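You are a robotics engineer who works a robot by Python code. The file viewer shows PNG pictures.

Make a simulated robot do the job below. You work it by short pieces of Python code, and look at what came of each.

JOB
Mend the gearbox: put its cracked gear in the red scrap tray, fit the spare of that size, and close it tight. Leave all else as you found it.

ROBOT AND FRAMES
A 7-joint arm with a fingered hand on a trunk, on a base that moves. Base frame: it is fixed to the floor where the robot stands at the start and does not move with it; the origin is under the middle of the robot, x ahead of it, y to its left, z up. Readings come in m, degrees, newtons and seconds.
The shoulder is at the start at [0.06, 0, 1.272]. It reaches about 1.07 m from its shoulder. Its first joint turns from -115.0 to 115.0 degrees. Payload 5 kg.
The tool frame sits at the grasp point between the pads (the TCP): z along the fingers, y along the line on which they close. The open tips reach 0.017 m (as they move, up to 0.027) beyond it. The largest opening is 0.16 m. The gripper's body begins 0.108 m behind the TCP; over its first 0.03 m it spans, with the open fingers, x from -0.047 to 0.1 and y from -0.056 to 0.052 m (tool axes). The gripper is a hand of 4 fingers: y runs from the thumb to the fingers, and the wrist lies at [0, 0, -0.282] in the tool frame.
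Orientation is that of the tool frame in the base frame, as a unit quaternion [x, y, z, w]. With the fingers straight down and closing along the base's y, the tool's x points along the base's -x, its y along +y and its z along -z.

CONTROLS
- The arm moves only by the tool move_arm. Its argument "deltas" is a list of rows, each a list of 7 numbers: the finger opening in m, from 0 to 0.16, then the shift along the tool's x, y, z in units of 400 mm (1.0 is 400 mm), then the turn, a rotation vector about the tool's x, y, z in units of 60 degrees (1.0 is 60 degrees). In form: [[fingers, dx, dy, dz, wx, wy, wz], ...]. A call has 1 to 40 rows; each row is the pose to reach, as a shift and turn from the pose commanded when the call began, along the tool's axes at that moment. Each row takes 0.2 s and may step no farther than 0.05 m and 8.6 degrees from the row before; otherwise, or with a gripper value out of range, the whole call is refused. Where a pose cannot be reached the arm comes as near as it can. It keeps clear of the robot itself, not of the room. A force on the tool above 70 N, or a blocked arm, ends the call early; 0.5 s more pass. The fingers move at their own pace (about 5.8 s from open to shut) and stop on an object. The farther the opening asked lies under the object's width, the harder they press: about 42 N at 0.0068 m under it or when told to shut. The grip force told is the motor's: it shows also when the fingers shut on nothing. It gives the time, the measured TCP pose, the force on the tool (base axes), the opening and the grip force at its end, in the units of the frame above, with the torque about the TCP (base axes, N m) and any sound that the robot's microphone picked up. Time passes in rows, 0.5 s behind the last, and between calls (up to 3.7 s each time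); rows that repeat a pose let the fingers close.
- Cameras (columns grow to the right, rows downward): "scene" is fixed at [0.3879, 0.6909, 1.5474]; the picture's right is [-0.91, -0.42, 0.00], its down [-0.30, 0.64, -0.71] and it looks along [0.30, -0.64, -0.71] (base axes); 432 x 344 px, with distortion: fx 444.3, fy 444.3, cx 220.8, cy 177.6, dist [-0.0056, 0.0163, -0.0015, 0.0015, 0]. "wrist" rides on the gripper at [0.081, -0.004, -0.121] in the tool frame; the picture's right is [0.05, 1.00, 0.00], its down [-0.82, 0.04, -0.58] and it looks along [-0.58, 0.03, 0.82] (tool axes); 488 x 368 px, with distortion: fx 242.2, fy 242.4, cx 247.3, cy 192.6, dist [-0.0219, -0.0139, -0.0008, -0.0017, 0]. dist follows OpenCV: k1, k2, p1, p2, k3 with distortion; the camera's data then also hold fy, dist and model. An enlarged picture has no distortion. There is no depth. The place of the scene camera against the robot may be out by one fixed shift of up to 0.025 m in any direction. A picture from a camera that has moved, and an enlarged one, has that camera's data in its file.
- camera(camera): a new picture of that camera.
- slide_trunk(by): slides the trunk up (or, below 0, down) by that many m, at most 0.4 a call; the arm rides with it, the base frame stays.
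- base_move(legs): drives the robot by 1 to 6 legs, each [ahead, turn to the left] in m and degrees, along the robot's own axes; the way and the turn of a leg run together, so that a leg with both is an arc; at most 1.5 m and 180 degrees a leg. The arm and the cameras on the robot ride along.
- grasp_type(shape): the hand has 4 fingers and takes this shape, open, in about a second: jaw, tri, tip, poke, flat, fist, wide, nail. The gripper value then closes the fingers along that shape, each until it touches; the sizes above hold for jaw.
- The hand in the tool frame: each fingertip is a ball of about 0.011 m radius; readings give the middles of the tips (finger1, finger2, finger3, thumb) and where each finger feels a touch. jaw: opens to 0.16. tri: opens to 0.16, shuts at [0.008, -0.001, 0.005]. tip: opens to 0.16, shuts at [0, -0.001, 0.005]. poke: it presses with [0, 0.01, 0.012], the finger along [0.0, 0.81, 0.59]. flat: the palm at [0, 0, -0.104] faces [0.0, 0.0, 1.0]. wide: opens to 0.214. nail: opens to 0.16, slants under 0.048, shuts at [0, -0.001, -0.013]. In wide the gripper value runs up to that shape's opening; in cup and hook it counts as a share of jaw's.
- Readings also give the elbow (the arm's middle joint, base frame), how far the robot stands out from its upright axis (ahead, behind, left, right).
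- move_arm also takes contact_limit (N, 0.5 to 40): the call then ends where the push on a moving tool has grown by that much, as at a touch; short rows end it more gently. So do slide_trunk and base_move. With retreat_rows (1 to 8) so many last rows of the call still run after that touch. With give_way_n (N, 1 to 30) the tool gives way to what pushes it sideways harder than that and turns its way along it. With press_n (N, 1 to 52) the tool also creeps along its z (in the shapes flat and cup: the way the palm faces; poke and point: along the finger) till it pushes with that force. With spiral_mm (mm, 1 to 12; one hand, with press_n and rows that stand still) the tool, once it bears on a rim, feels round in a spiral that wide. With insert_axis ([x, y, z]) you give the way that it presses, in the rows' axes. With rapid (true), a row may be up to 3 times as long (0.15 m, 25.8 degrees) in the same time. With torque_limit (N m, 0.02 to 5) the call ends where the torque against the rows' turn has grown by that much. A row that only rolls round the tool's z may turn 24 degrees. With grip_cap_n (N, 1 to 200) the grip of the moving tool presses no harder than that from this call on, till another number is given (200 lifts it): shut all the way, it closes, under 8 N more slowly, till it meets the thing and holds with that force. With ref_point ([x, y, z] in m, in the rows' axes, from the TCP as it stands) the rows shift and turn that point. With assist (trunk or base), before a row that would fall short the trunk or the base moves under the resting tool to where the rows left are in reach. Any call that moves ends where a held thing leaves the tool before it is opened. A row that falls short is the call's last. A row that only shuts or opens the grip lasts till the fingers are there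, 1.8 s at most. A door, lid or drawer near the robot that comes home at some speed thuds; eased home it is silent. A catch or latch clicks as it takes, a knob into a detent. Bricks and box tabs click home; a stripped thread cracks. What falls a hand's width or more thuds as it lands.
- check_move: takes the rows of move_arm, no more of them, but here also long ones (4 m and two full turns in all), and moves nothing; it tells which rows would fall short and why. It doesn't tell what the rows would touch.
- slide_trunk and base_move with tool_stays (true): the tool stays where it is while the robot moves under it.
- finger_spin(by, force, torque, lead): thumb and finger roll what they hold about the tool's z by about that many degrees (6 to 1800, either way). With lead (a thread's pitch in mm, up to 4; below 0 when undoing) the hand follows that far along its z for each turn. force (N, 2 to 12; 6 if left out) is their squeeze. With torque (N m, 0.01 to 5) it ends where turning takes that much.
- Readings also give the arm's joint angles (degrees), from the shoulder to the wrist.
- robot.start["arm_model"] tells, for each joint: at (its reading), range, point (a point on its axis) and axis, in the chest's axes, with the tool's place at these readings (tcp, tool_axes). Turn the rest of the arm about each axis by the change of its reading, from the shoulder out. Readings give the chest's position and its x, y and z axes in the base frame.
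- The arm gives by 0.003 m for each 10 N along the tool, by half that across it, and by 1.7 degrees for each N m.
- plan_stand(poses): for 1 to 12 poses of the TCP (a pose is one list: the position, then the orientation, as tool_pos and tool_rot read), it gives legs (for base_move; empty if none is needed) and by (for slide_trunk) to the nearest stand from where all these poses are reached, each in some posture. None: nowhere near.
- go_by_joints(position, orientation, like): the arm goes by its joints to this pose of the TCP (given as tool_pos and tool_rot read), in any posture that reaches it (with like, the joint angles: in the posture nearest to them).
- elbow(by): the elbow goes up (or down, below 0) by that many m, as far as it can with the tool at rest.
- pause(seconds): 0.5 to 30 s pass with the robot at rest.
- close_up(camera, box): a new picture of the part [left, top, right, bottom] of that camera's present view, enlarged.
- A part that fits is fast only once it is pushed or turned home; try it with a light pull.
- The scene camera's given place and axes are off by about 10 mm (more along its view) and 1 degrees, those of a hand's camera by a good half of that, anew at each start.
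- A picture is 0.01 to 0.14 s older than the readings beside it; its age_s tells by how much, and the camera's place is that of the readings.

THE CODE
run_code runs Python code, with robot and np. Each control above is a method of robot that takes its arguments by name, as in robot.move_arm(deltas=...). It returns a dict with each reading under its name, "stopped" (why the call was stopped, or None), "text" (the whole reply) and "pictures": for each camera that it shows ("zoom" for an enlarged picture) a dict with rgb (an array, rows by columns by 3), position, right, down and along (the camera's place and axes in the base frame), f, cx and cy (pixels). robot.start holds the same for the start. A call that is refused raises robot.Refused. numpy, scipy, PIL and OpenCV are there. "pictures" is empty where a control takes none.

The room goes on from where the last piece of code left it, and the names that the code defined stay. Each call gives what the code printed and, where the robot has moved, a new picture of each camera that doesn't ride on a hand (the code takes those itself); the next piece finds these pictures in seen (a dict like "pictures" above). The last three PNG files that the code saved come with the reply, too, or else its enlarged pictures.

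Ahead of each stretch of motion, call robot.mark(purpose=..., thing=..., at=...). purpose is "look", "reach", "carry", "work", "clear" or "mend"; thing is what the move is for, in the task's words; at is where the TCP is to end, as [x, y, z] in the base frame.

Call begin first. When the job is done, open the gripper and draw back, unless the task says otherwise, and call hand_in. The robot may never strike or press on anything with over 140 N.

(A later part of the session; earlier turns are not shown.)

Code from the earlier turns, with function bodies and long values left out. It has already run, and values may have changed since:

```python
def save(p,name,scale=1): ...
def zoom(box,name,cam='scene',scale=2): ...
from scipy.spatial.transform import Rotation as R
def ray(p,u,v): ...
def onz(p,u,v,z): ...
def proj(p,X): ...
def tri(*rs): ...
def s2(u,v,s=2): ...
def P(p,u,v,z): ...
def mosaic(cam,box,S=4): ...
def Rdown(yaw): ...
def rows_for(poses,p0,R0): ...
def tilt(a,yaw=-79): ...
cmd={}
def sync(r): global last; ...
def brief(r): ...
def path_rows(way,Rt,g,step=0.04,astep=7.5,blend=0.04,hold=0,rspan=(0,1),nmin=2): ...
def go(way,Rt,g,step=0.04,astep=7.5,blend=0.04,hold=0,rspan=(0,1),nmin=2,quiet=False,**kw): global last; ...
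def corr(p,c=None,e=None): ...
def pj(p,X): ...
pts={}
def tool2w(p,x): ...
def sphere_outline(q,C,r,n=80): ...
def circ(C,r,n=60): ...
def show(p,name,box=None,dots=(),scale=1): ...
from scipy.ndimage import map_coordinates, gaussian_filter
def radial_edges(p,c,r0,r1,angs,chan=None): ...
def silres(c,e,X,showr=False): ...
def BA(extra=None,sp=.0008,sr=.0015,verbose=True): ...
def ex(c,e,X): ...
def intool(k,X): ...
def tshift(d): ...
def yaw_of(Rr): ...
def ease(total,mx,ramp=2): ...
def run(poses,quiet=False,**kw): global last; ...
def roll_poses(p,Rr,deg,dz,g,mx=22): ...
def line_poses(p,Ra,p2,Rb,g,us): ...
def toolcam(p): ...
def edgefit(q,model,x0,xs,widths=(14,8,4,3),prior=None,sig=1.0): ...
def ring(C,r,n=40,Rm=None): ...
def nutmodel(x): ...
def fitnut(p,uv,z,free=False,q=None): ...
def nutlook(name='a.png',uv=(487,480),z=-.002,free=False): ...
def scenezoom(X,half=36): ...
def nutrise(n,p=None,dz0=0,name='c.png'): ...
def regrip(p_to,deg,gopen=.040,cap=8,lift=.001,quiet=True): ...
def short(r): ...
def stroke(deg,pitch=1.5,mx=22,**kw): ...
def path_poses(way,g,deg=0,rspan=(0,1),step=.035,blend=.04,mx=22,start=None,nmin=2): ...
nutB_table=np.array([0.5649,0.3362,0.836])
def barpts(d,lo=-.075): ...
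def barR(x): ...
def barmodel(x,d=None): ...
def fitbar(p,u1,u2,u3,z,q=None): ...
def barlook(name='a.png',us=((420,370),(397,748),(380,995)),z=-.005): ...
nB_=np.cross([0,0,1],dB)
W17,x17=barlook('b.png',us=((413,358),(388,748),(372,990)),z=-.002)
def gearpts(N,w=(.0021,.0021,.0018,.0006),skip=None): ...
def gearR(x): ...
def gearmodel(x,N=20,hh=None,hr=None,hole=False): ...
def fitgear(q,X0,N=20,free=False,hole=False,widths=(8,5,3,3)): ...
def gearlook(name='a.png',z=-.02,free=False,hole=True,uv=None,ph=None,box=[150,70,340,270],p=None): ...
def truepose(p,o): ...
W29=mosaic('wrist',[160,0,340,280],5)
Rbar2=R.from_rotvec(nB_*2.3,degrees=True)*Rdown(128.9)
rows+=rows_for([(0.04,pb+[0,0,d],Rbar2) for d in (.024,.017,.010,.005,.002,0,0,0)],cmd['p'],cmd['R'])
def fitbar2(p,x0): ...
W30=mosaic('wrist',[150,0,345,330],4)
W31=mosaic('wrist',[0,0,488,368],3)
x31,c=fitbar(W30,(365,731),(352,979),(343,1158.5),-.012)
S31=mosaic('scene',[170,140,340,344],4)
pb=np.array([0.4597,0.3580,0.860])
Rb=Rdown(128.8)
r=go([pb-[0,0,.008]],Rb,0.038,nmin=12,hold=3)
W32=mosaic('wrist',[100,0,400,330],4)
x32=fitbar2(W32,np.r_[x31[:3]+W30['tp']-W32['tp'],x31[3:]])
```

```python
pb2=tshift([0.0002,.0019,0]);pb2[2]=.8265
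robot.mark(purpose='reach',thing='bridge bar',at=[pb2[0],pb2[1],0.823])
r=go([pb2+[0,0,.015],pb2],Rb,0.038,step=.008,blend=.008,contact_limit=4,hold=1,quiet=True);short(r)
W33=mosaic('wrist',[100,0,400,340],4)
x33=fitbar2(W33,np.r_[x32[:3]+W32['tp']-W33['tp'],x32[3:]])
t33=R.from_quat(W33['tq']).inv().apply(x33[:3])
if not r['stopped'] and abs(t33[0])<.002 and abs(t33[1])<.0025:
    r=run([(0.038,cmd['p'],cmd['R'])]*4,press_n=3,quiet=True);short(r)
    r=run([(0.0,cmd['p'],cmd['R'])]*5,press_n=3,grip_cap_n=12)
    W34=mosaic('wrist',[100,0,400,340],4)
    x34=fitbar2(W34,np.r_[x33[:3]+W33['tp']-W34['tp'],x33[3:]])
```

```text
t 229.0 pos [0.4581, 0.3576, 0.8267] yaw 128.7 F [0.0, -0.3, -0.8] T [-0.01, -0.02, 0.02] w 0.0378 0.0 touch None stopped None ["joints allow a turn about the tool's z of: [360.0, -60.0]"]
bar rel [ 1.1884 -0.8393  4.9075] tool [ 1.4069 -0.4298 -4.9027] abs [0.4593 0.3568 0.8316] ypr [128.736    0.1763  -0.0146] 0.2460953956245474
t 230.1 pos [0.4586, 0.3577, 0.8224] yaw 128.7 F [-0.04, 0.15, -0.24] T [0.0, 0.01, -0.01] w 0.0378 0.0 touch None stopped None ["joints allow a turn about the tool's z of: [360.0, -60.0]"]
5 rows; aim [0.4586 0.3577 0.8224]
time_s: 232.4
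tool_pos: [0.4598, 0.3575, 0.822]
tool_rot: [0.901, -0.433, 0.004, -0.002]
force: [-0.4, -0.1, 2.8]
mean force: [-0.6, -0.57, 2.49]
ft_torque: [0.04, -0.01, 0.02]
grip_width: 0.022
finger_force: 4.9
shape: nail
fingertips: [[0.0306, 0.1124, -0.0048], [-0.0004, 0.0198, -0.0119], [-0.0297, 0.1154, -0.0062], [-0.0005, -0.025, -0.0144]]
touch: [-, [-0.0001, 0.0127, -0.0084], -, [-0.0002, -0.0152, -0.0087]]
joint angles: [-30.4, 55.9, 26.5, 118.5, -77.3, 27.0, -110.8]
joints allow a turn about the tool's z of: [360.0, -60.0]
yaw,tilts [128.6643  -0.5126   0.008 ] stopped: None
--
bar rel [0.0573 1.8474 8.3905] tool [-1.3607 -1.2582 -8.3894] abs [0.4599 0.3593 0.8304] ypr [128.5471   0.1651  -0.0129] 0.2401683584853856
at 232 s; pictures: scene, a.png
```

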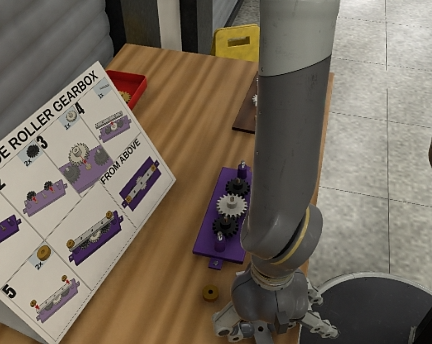

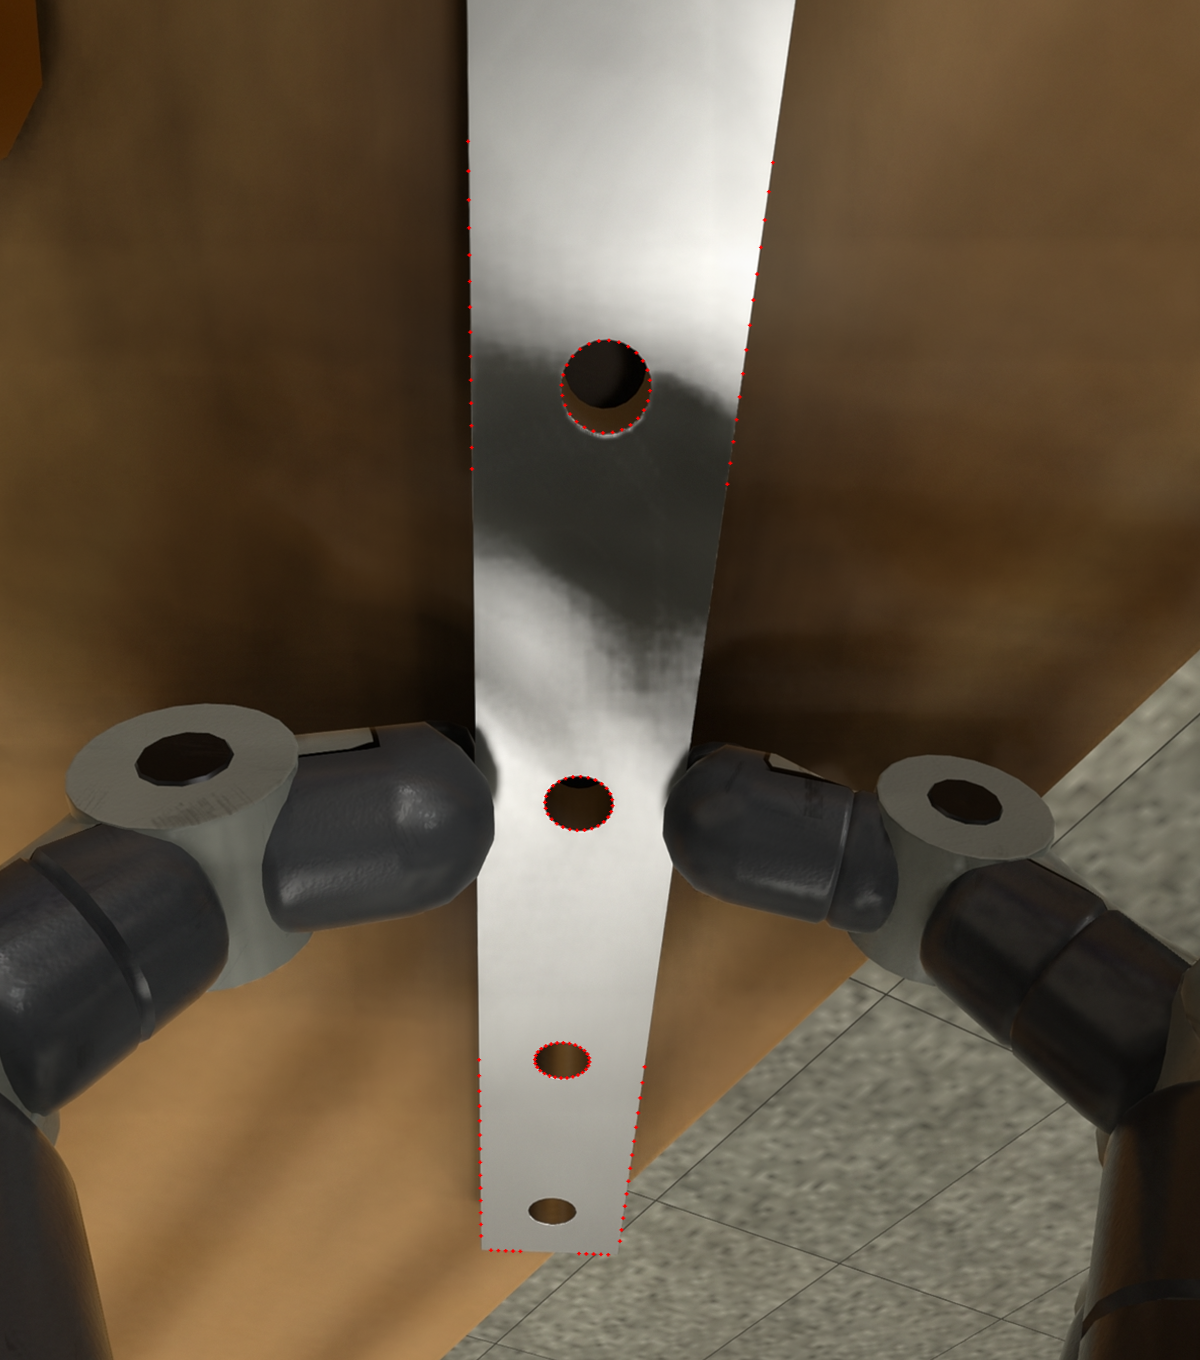

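```python
r=run([(0.033,cmd['p'],cmd['R'])]*6,press_n=4)
r=run([(0.0,cmd['p'],cmd['R'])]*5,press_n=5,grip_cap_n=15)
W35=mosaic('wrist',[100,0,400,340],4)
x35=fitbar2(W35,np.r_[x34[:3]+[0,0,.001],x34[3:]])
show(W35,'a.png',box=[250,620,900,1000],scale=2)
```

```text
6 rows; aim [0.4598 0.3575 0.822 ]
time_s: 234.7
tool_pos: [0.4608, 0.3579, 0.8189]
tool_rot: [0.901, -0.433, 0.004, -0.002]
force: [0.0, 0.6, 4.8]
mean force: [-0.11, -0.26, 2.09]
ft_torque: [-0.01, 0.01, 0.02]
grip_width: 0.0335
finger_force: 0.1
shape: nail
fingertips: [[0.0302, 0.1232, -0.0131], [0.0005, 0.0274, -0.0121], [-0.03, 0.1167, -0.0083], [0.0009, -0.0291, -0.0141]]
touch: [-, [-0.0022, 0.021, -0.0027], -, [0.0003, -0.0287, -0.0014]]
joint angles: [-30.7, 56.3, 26.2, 118.2, -77.5, 26.9, -110.6]
joints allow a turn about the tool's z of: [360.0, -60.0]
yaw,tilts [128.6643  -0.5126   0.008 ] stopped: None
--
5 rows; aim [0.4608 0.3579 0.8189]
time_s: 236.8
tool_pos: [0.4601, 0.3575, 0.8167]
tool_rot: [0.901, -0.433, 0.004, -0.002]
force: [-0.4, 1.5, 3.9]
mean force: [-0.43, 0.29, 3.74]
ft_torque: [-0.04, 0.0, -0.05]
grip_width: 0.0233
finger_force: 15.6
shape: nail
fingertips: [[0.0303, 0.1083, -0.001], [0.0002, 0.0212, -0.0133], [-0.0301, 0.1047, 0.0003], [0.0006, -0.0241, -0.0147]]
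touch: [-, [0.0, 0.0139, -0.0105], -, [0.0004, -0.015, -0.012]]
joint angles: [-30.7, 56.4, 26.1, 118.2, -77.6, 26.8, -110.4]
joints allow a turn about the tool's z of: [360.0, -60.0]
yaw,tilts [128.6643  -0.5126   0.008 ] stopped: None
--
bar rel [ 0.6877  0.7481 12.9974] tool [ -0.0833  -1.0962 -12.9907] abs [0.4608 0.3582 0.8297] ypr [128.8149   0.122   -0.1049] 0.25128329960755114
at 237 s; pictures: scene, a.png
```

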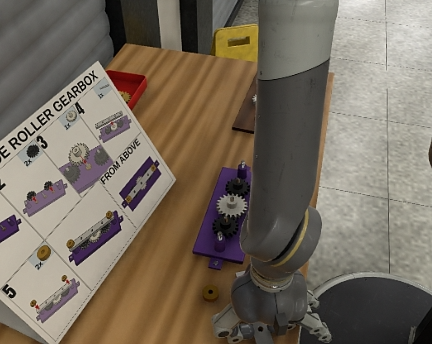

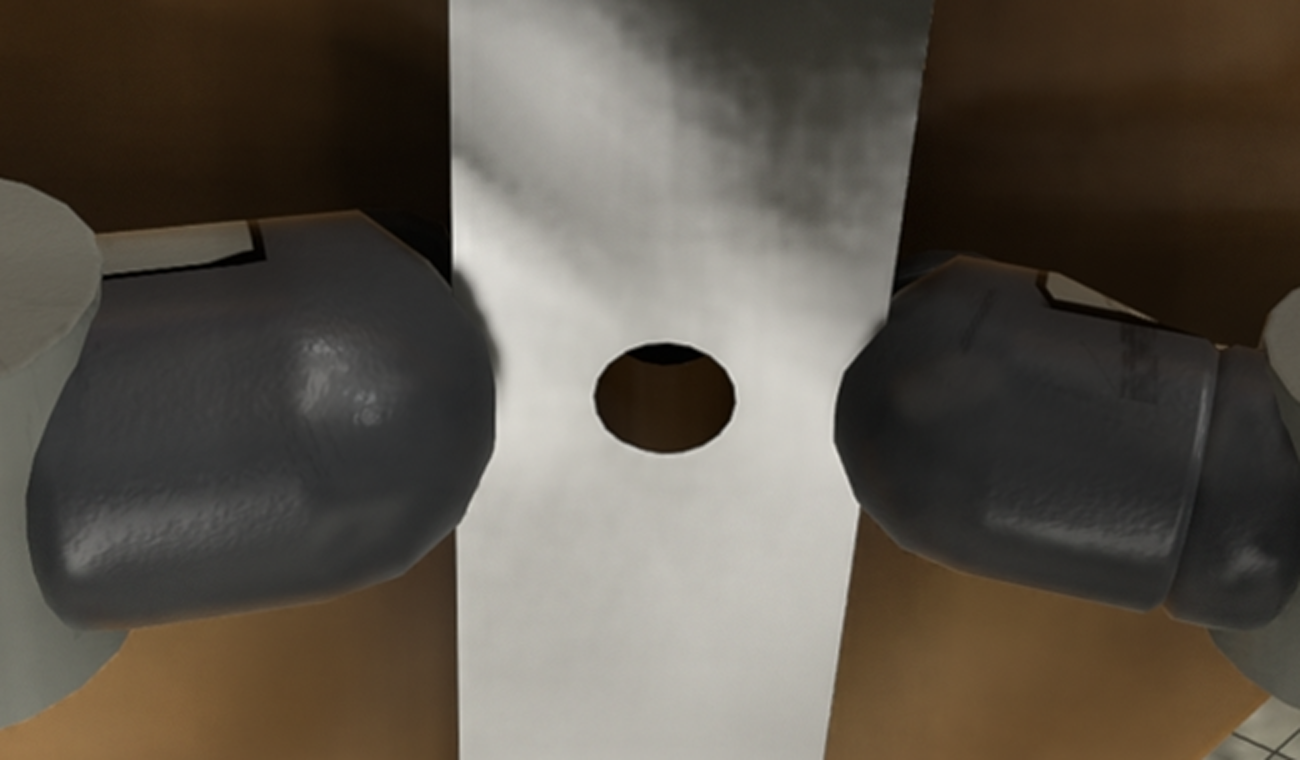

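```python
robot.mark(purpose='carry',thing='bridge bar, back onto its pins',at=[0.612,0.144,0.86])
r=go([cmd['p']+[0,0,.016]],None,0.0,step=.004,hold=3)
W36=mosaic('wrist',[100,0,400,340],4)
x36=fitbar2(W36,x35)
```

```text
10 rows; aim [0.4601 0.3575 0.8327]
time_s: 239.0
tool_pos: [0.4604, 0.3576, 0.8321]
tool_rot: [0.902, -0.433, 0.003, -0.001]
force: [0.5, -0.3, -1.1]
mean force: [0.16, -0.06, -1.45]
ft_torque: [0.01, -0.02, 0.02]
grip_width: 0.0187
finger_force: 14.9
shape: nail
fingertips: [[0.0303, 0.1083, -0.001], [0.0002, 0.02, -0.0126], [-0.0307, 0.0947, 0.005], [-0.0001, -0.0232, -0.0132]]
touch: [-, [0.0004, 0.0131, -0.0029], -, [-0.0004, -0.0158, -0.0031]]
joint angles: [-29.5, 54.7, 27.6, 119.1, -76.0, 28.1, -112.6]
joints allow a turn about the tool's z of: [360.0, -60.0]
yaw,tilts [128.7137  -0.3593  -0.0454] stopped: None
--
bar rel [1.4004 1.8753 8.3882] tool [-0.5493 -2.3024 -8.3807] abs [0.4618 0.3595 0.8405] ypr [128.7947   0.1836  11.4007] 0.23769278573081365
at 239 s; pictures: scene, a.png
```

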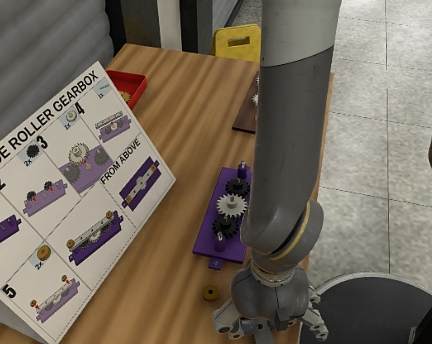

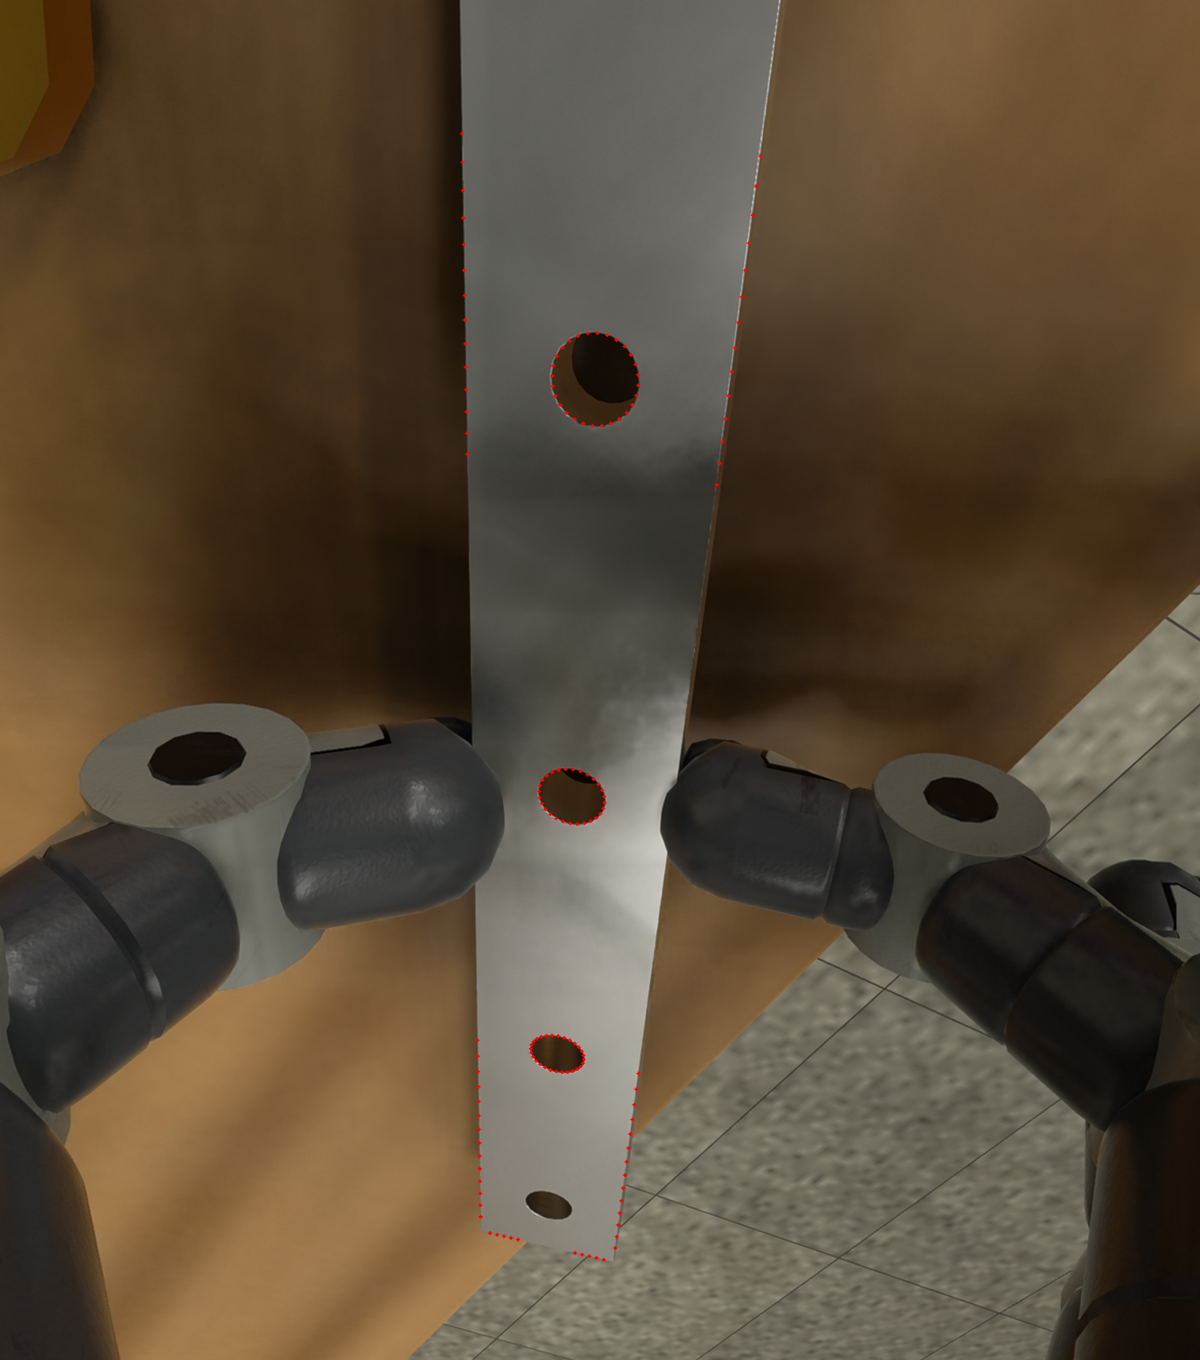

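```python
tgt=np.array([0.4897,0.3085,0.843])
r=go([cmd['p']+[0.004,-0.006,.011],tgt],None,0.0,step=.01,blend=.01,hold=2)
W37=mosaic('wrist',[100,0,400,340],4)
x37=fitbar2(W37,x36)
```

```text
11 rows; aim [0.4897 0.3085 0.843 ]
time_s: 241.3
tool_pos: [0.49, 0.3083, 0.8413]
tool_rot: [0.902, -0.433, 0.003, -0.001]
force: [0.4, 0.4, -1.2]
mean force: [0.52, -0.05, -1.61]
ft_torque: [0.0, 0.01, -0.01]
grip_width: 0.0187
finger_force: 15.1
shape: nail
fingertips: [[0.0303, 0.1083, -0.001], [0.0002, 0.02, -0.0126], [-0.0307, 0.0947, 0.005], [-0.0001, -0.0232, -0.0132]]
touch: [-, [0.0005, 0.013, -0.003], -, [-0.0005, -0.0155, -0.0029]]
joint angles: [-23.1, 51.8, 26.3, 123.0, -76.4, 25.5, -116.6]
joints allow a turn about the tool's z of: [360.0, -50.0]
yaw,tilts [128.7137  -0.3593  -0.0454] stopped: None
--
bar rel [1.4981 2.2954 8.4425] tool [-0.8158 -2.6417 -8.4348] abs [0.4915 0.3106 0.8497] ypr [128.6769   0.1741  11.4895] 0.2365288004626394
at 241 s; pictures: scene, a.png
```

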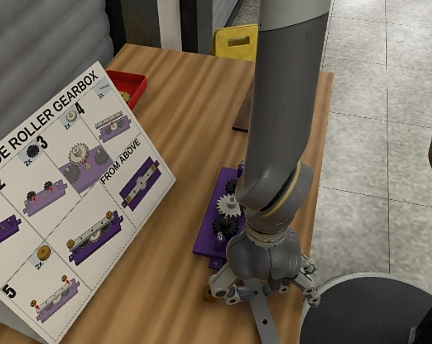

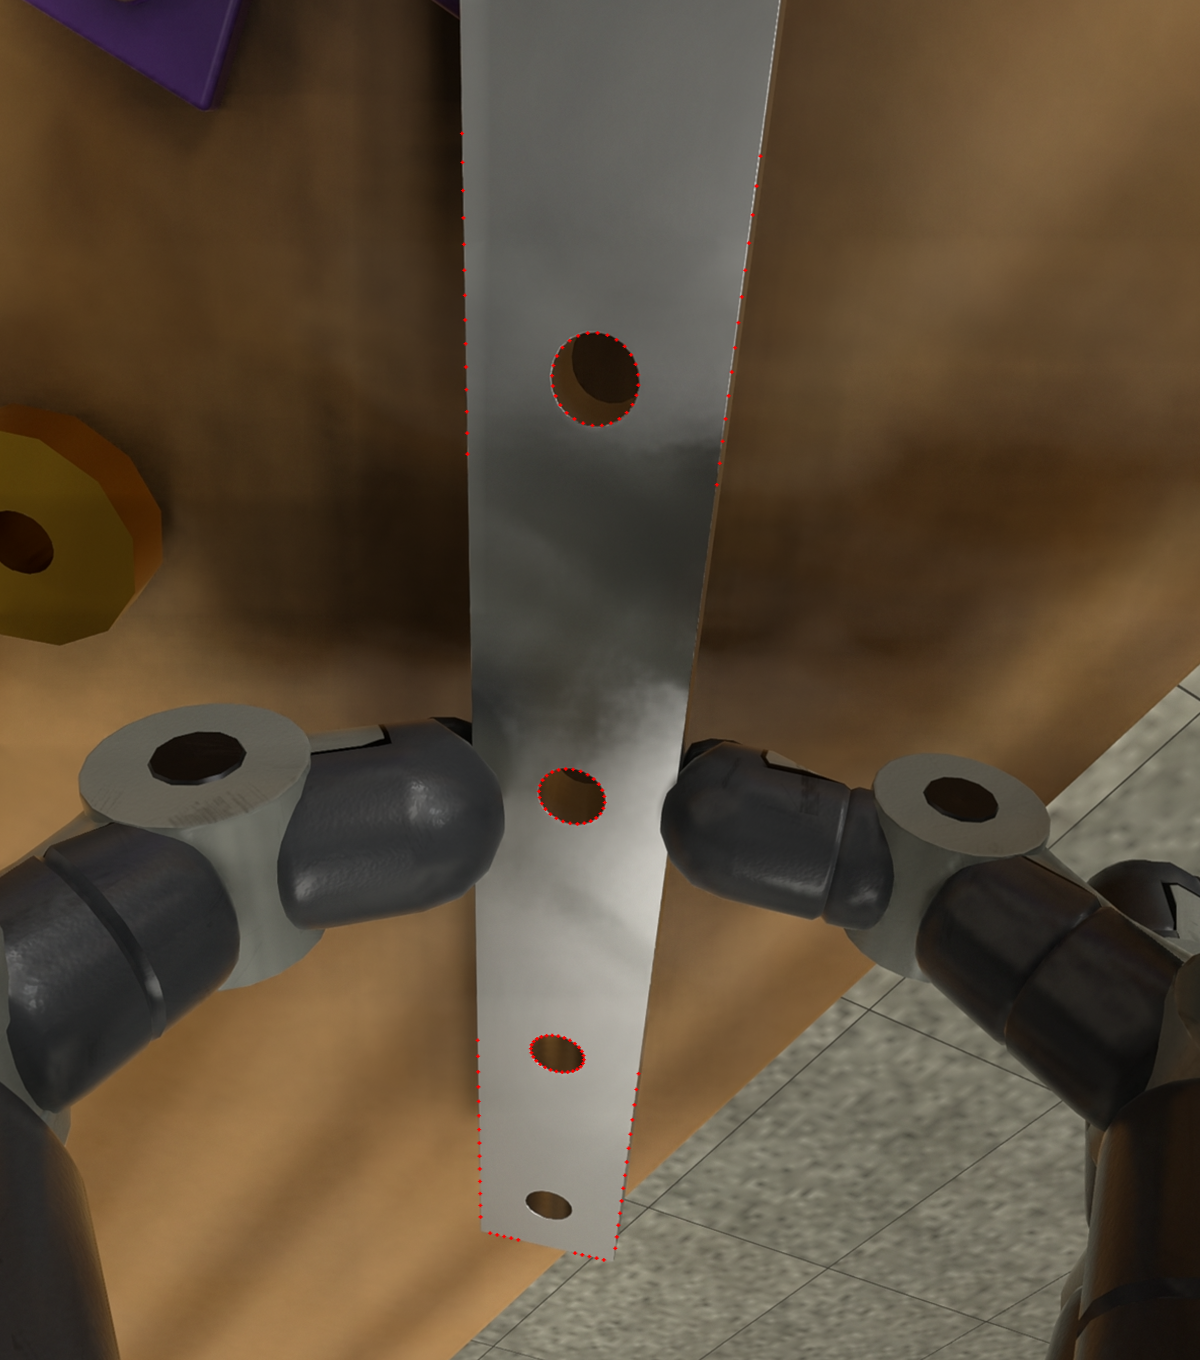

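```python
print('image change',np.abs(W37['rgb'][760:830,530:620].astype(float)-W36['rgb'][760:830,530:620]).mean())
Rh=R.from_quat(W37['tq']);Rbt=Rh.inv()*barR(x37);tb=Rh.inv().apply((x37[:3]+x36[:3])/2)
Rwant=R.from_euler('ZYX',[101.5,.12,0],degrees=True)
Rh2=Rwant*Rbt.inv()
ph2=np.array([0.6127,0.1438,0.8955])-Rh2.apply(tb);print(ph2,Rh2.apply([0,0,1]))
robot.mark(purpose='carry',thing='bridge bar, back onto its pins',at=(ph2-[0,0,.024]).tolist())
way=[cmd['p']+[0,0,.056],ph2+[0,0,.012],ph2]
t=robot.check_move(deltas=rows_for([(0,ph2,Rh2),(0,ph2-[0,0,.025],Rh2)],cmd['p'],cmd['R']))['text'];print(t)
if t.startswith('every'):
    r=go(way,Rh2,0.0,step=.016,blend=.02,rspan=(.18,.92),hold=3)
    W38=mosaic('wrist',[100,0,400,340],4)
    x38=fitbar2(W38,np.r_[R.from_quat(W38['tq']).apply(tb),(R.from_quat(W38['tq'])*Rbt).as_euler('ZYX')])
    S38=mosaic('scene',[190,135,280,275],6);show(S38,'b.png',scale=2)
```

```text
image change 4.981005291005291
[0.6121 0.143  0.8868] [ 0.2001  0.0371 -0.9791]
every row is in reach
fingertips at the last pose, as now bent (base frame): [[0.514, 0.092, 0.839], [0.59, 0.138, 0.867], [0.515, 0.154, 0.836], [0.632, 0.147, 0.877]]
22 rows; aim [0.6121 0.143  0.8868]
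time_s: 245.8
tool_pos: [0.6132, 0.1433, 0.8844]
tool_rot: [0.77, -0.63, 0.063, -0.077]
force: [-0.6, 0.5, -1.7]
mean force: [-0.13, -0.08, -1.52]
ft_torque: [-0.03, 0.02, -0.03]
grip_width: 0.0186
finger_force: 15.5
shape: nail
fingertips: [[0.0303, 0.1083, -0.001], [0.0004, 0.0204, -0.0106], [-0.0307, 0.0947, 0.005], [-0.0001, -0.0232, -0.0132]]
touch: [-, [0.0, 0.0137, -0.0024], -, [-0.0002, -0.0153, -0.0015]]
joint angles: [-8.2, 40.6, 12.8, 131.9, -111.8, 11.6, -68.8]
joints allow a turn about the tool's z of: [310.0, -160.0]
yaw,tilts [101.6457 -11.1921   2.2908] stopped: None
--
bar rel [-0.7433 -0.6001  9.0576] tool [ 0.441  -0.963  -9.0461] abs [0.6125 0.1427 0.8935] ypr [101.3818  -0.0498   0.121 ] 0.2236195092879906
at 246 s; pictures: scene, a.png, b.png
```

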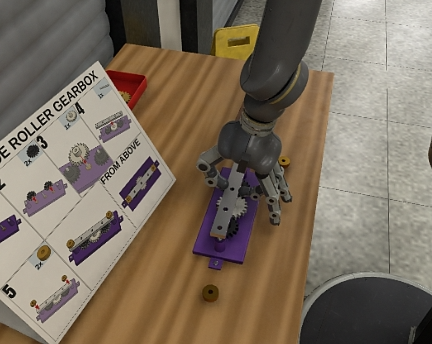

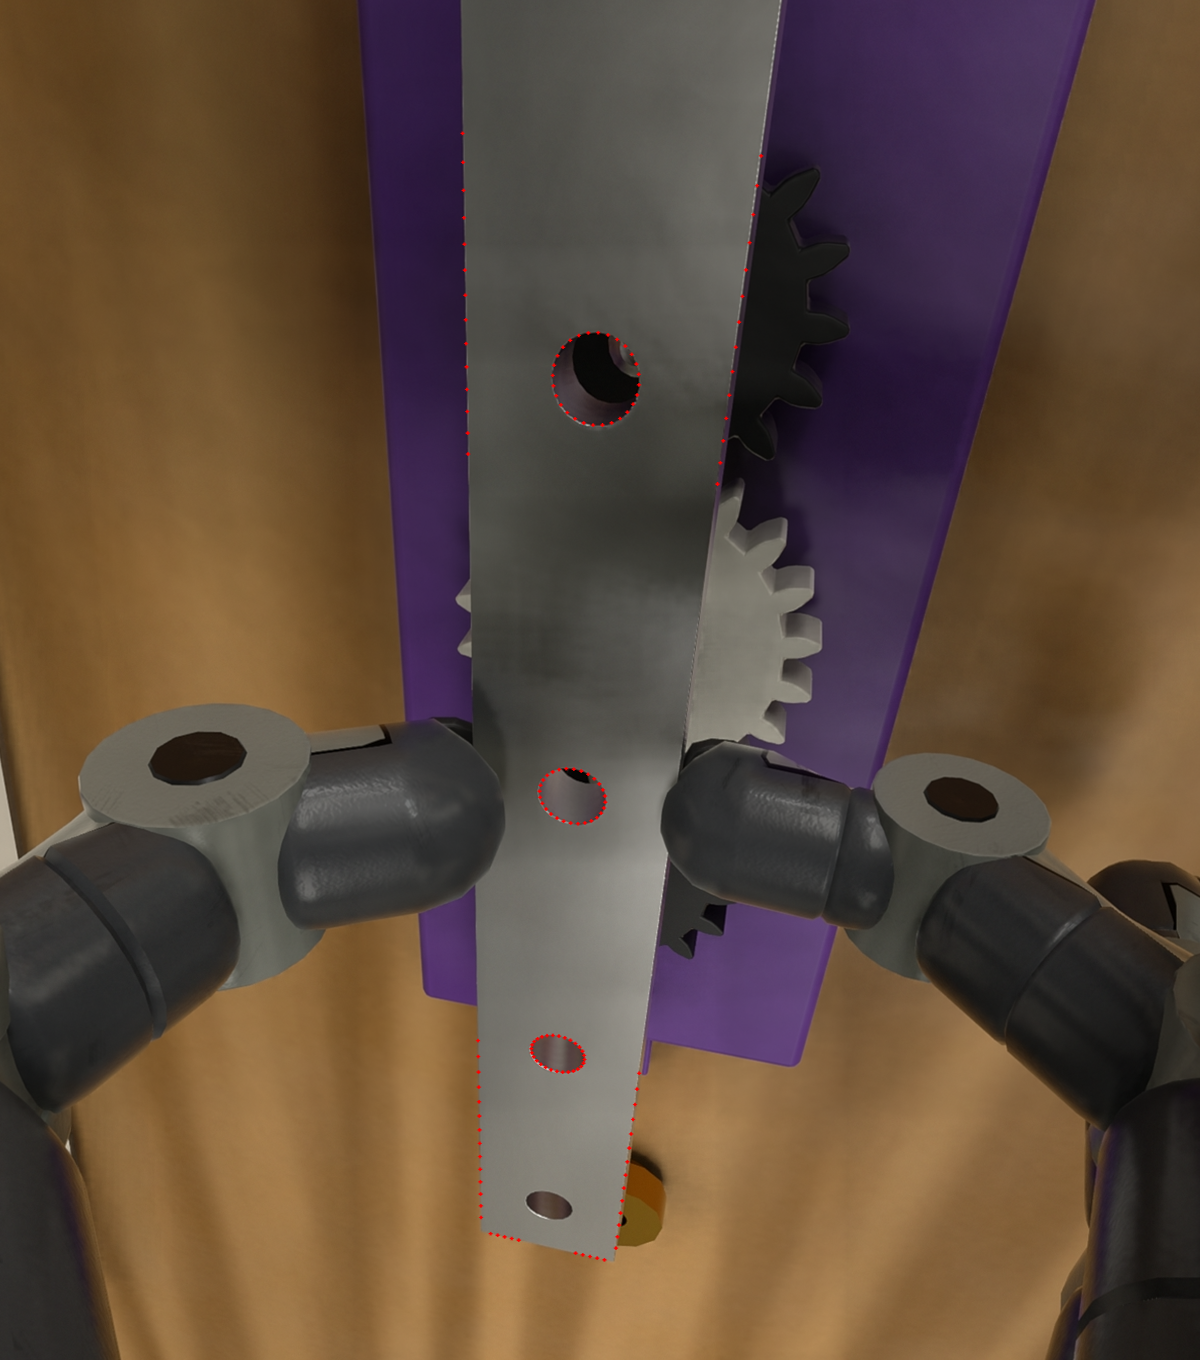

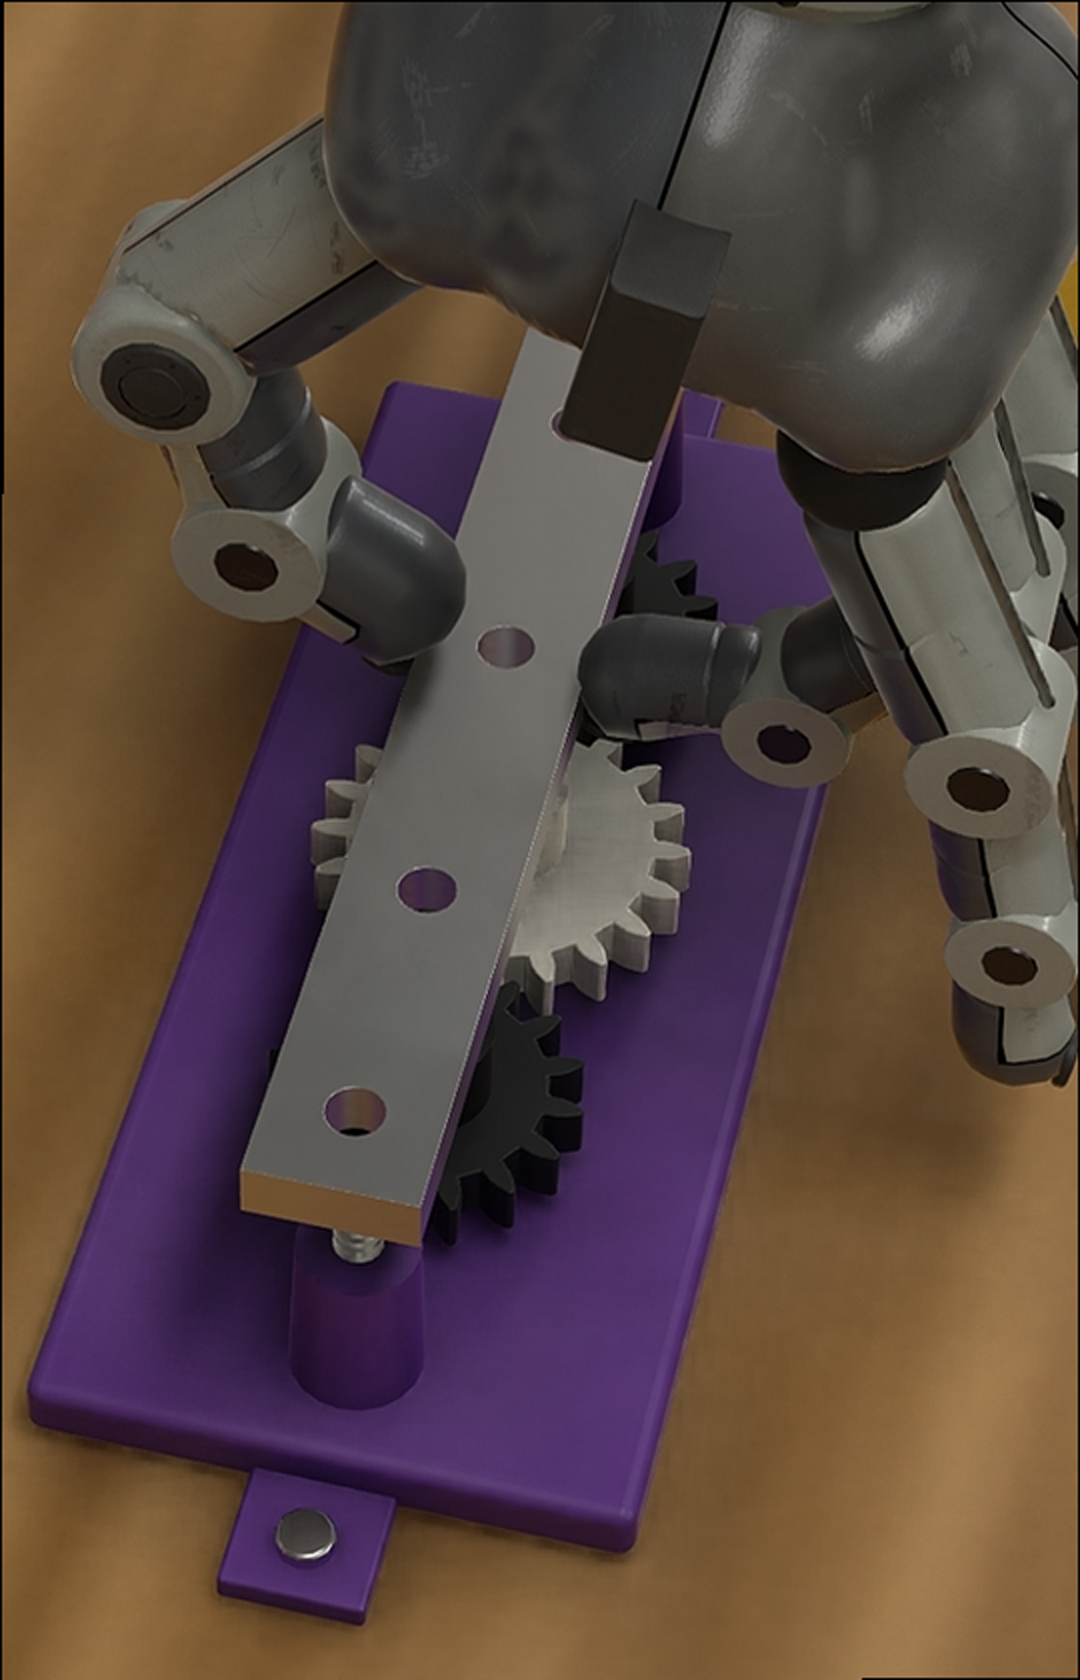

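```python
e29=truepose(W29,{'p1':(310/.7,250.5/.7),'p2':(303.5/.7,546/.7),'p3':(299.5/.7,748.5/.7),'stB':(296.5/.7,904/.7)})
q=corr(W29,e=e29)
xg1,c,_=fitgear(q,np.r_[pts['p1'][:2],.845],16);xg2,c2,_=fitgear(q,np.r_[pts['p2'][:2],.845],20);print(xg1,xg2)
Pm=np.vstack([gearmodel(xg1,16)[0][:-48],gearmodel(xg2,20)[0][:-48]]);Tm=np.vstack([gearmodel(xg1,16)[1][:-48],gearmodel(xg2,20)[1][:-48]])
q=corr(W38);uv=pj(q,Pm);m=(uv[:,0]>790-uv[:,1]*.11)&(uv[:,1]<738)
d,c=edgefit(q,lambda d:(Pm[m]-d,Tm[m]),np.zeros(3),[.001]*3,widths=(10,6,4,3),prior=lambda d:d/.002);print('pose err',d*1000,c)
e38=np.r_[d,0,0,0];q=corr(W38,e=e38)
for k,a,b in (('p2',(572,795.5),(505.5,646.5)),('p3',(558,1053),(427,889)),('stB',(549.5,1204.5),(355,1111))):
    X,dd=tri(ray(q,*a),ray(corr(S38),*s2(*b)));print(k,(X-pts[k])*1000,X[2],dd[0]*1000)
print('true tcp',W38['tp']+d,'cmd',cmd['p'])
show(W38,'a.png',box=[520,140,900,780],dots=[pj(q,Pm[m])],scale=2)
```

```text
pose error [-0.2647  0.0676 -1.5624 -0.6857 -0.1019 -0.0169] res 0.9959523552515749
[0.6236 0.0907 0.8456 0.2042] [0.6128 0.1444 0.8448 0.0514]
pose err [ 1.3419 -0.1563 -0.3562] 0.4616707623162053
p2 [ 1.0675 -1.0484 22.3071] 0.8926632785586633 0.07049402199522507
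p3 [ 1.1311 -1.0958 22.5403] 0.8928864572026388 0.07029352059548843
stB [ 1.1236 -0.5961 13.4674] 0.8930386581592876 0.08593752663494614
true tcp [0.6145 0.1431 0.884 ] cmd [0.6121 0.143  0.8868]
at 246 s; pictures: a.png
```

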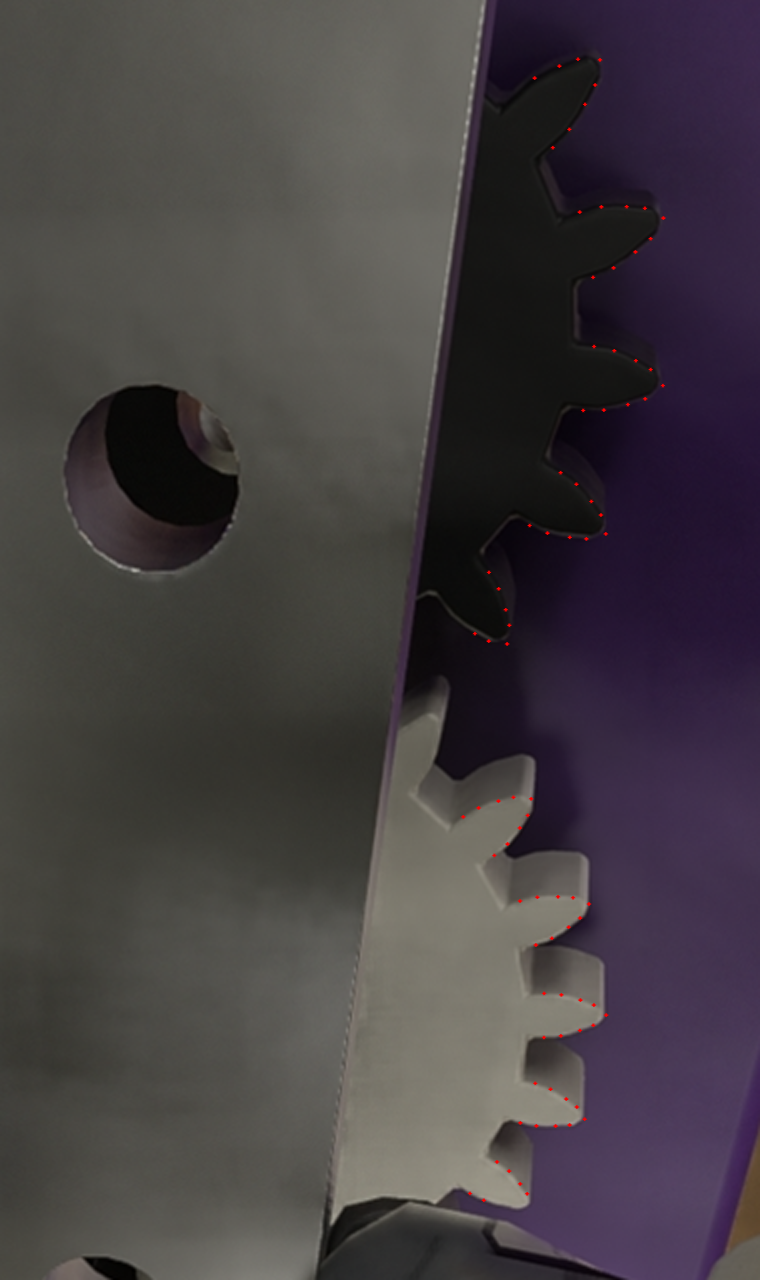

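```python
pF=cmd['p']+[-.0007,.0009,0];Rf=cmd['R']
ps=[(0.0,pF-[0,0,d/1000],Rf) for d in (1,2.5,4,5.5,7,9,11,13,15,17,19,21,22.5,24,25.5,27)]
r=run(ps,contact_limit=4,quiet=True);short(r)
cmd['p']=np.r_[pF[:2],r['tool_pos'][2]] if r['stopped'] else cmd['p'];cmd['R']=Rf
W39=mosaic('wrist',[100,0,400,340],4)
x39=fitbar2(W39,x38)
S39=mosaic('scene',[190,135,280,275],6);show(S39,'b.png',scale=1.5)
```

```text
t 249.2 pos [0.6116, 0.1433, 0.8639] yaw 101.6 F [-0.9, 0.6, -0.7] T [0.01, 0.01, 0.0] w 0.0186 14.7 touch [None, [-0.0001, 0.0128, -0.0031], None, [0.0004, -0.0158, -0.0019]] stopped stopped in row 14: the force on the tool changed by as much as was asked; the commanded pose now lies on the row's line, as far along as the tool got ["joints allow a turn about the tool's z of: [310.0, -160.0]"]
bar rel [ 1.1805 -0.425   7.9828] tool [ 0.6504 -2.6324 -7.6122] abs [0.6128 0.1429 0.8719] ypr [101.3873  -0.0366   0.075 ] 0.23946255423660975
at 249 s; pictures: scene, a.png, b.png
```

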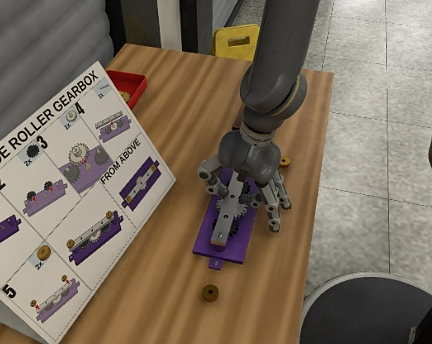

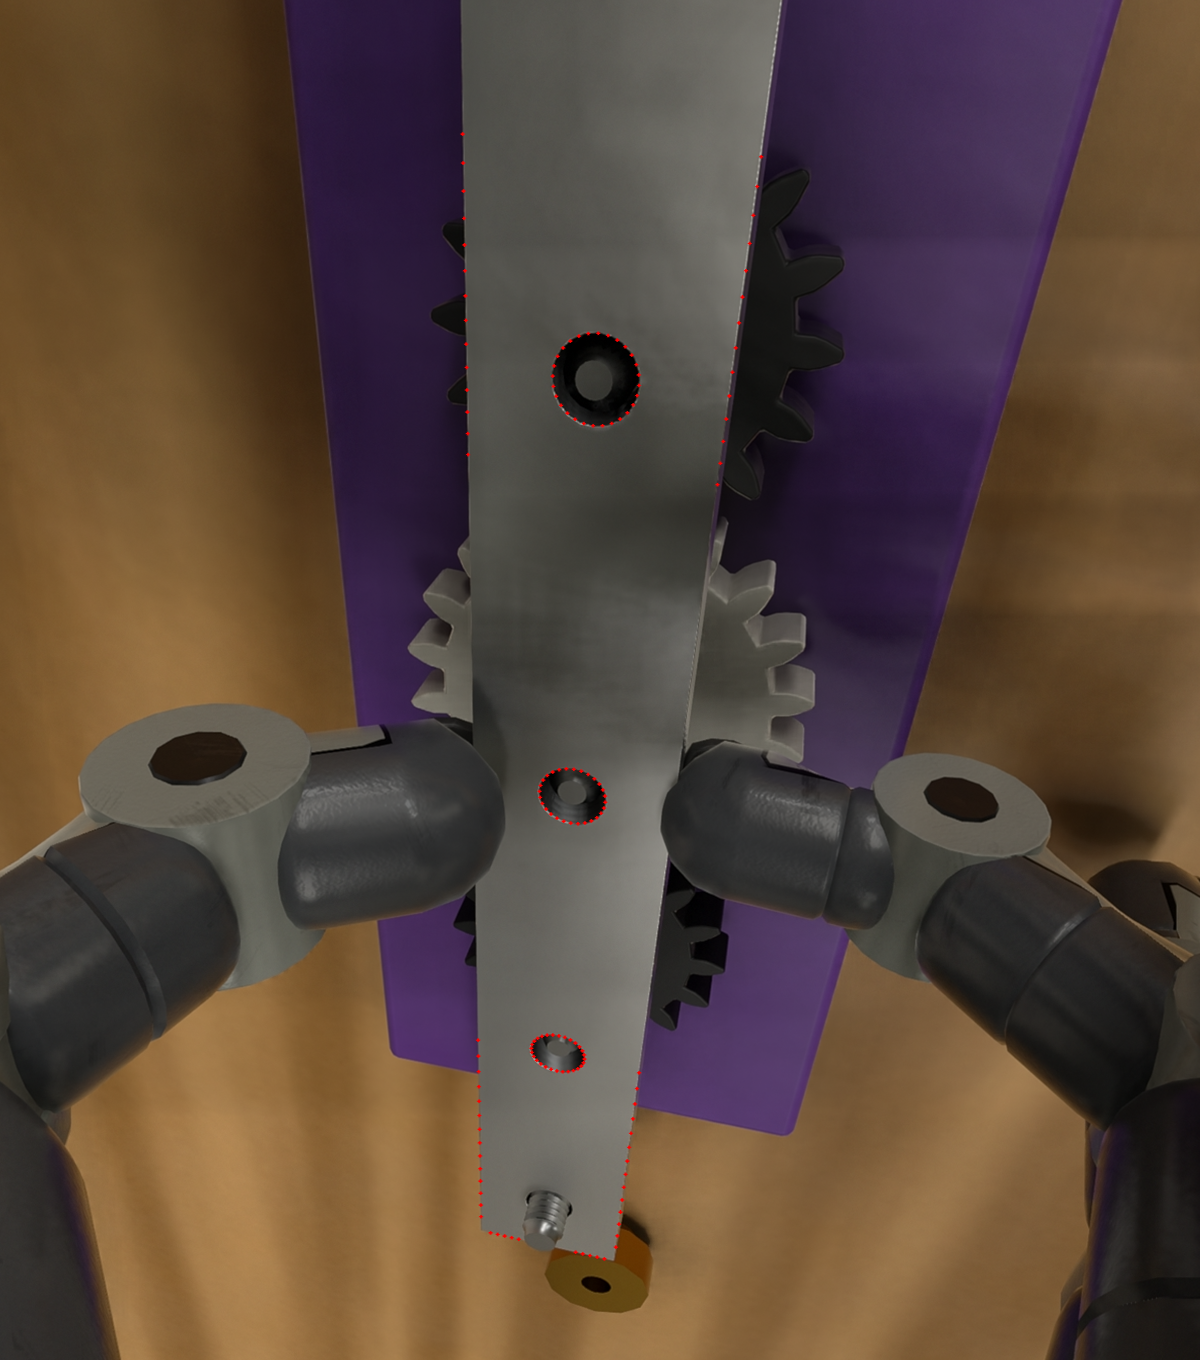

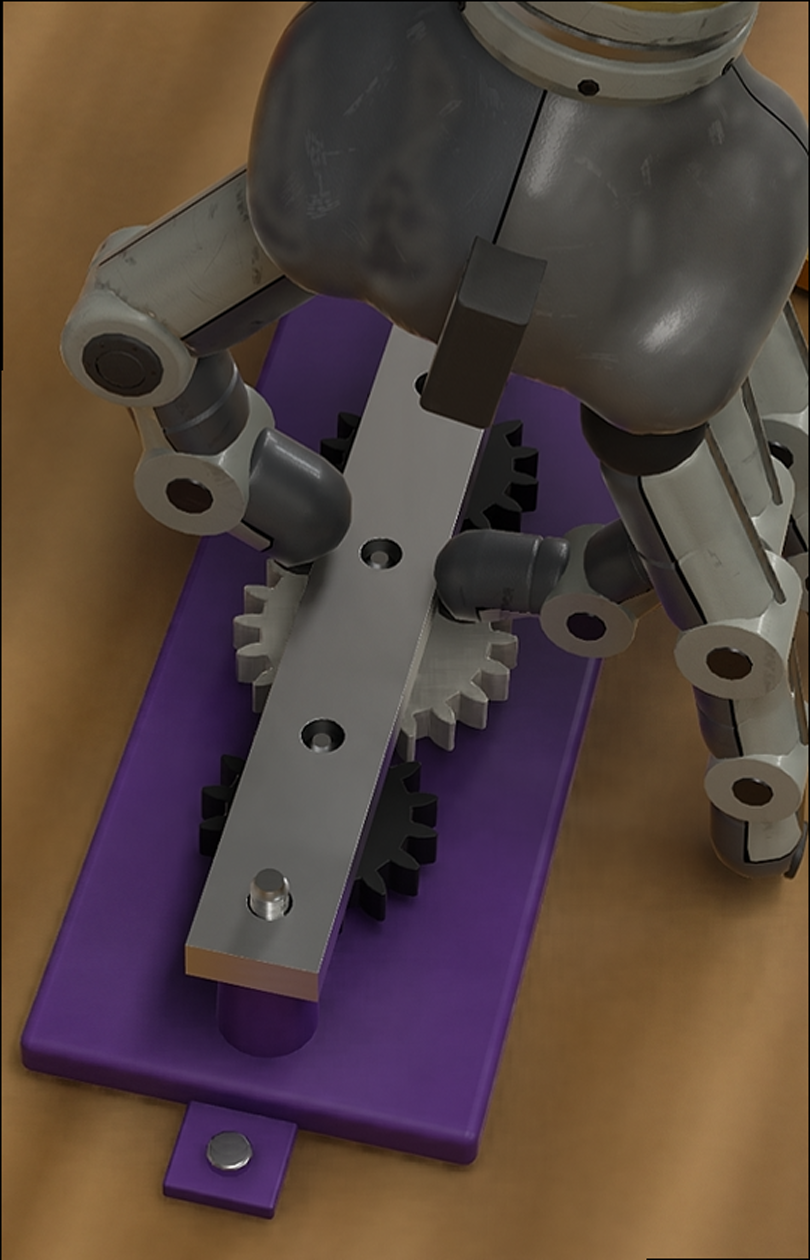

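```python
robot.mark(purpose='clear',thing='bridge bar',at=[0.606,0.16,0.915])
rows,pe,Re=path_rows([cmd['p']+[-.004,0,.03],[0.606,0.16,.916]],Rdown(104),0.046,step=.02,blend=.02,rspan=(.25,1))
r=robot.move_arm(deltas=[[0.040,0,0,0,0,0,0]]+rows);last=r;short(r);cmd['p']=pe;cmd['R']=Re
r=robot.grasp_type(shape='tip');last=r
robot.mark(purpose='reach',thing='second thumb nut, on the table',at=[nutB_table[0],nutB_table[1],0.84])
r=go([[nutB_table[0],nutB_table[1],.917],[nutB_table[0],nutB_table[1],.864]],Rdown(119.3),0.040,step=.025,blend=.03,nmin=18,hold=2,quiet=True);short(r)
def nutfind(X,name='a.png',free=False,box=[130,70,360,250]):
    p=mosaic('wrist',box,5);q=toolcam(p)
    u,v=pj(q,np.array(X)-p['tp'])[0]
    im=p['rgb'].astype(float)[...,0];g=gaussian_filter(im,14)/(gaussian_filter(im,40)+5)
    l,t=int(u-45),int(v-45);w=g[t:t+90,l:l+90];i=np.unravel_index(w.argmin(),w.shape)
    x,c=fitnut(p,(l+i[1],t+i[0]),X[2]-p['tp'][2],free)
    print('nut rel',x[:3]*1000,'tool',R.from_quat(p['tq']).inv().apply(x[:3])*1000,'abs',x[:3]+p['tp'],'angle',np.degrees(x[3])%30,np.degrees(x[4:]),'fit',c)
    show(p,name,dots=[pj(q,nutmodel(x)[0])]);return p,x
W40,x40=nutfind(nutB_table+[0,0,.001])
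```

```text
t 252.1 pos [0.6055, 0.1585, 0.9163] yaw 104.1 F [-1.2, -0.1, 0.6] T [0.02, -0.01, -0.02] w 0.047 0.1 touch None stopped None ["joints allow a turn about the tool's z of: [360.0, -40.0]"]
t 257.2 pos [0.5635, 0.3359, 0.8639] yaw 119.3 F [-0.28, 0.18, -0.02] T [-0.02, -0.04, 0.0] w 0.0407 0.2 touch None stopped None ["joints allow a turn about the tool's z of: [360.0, -40.0]"]
nut rel [  1.9985  -1.4334 -26.5329] tool [ 2.366  -1.1206 26.5177] abs [0.5655 0.3345 0.8374] angle 14.380908097091774 [] fit 0.01726198277627998
at 257 s; pictures: scene, a.png
```

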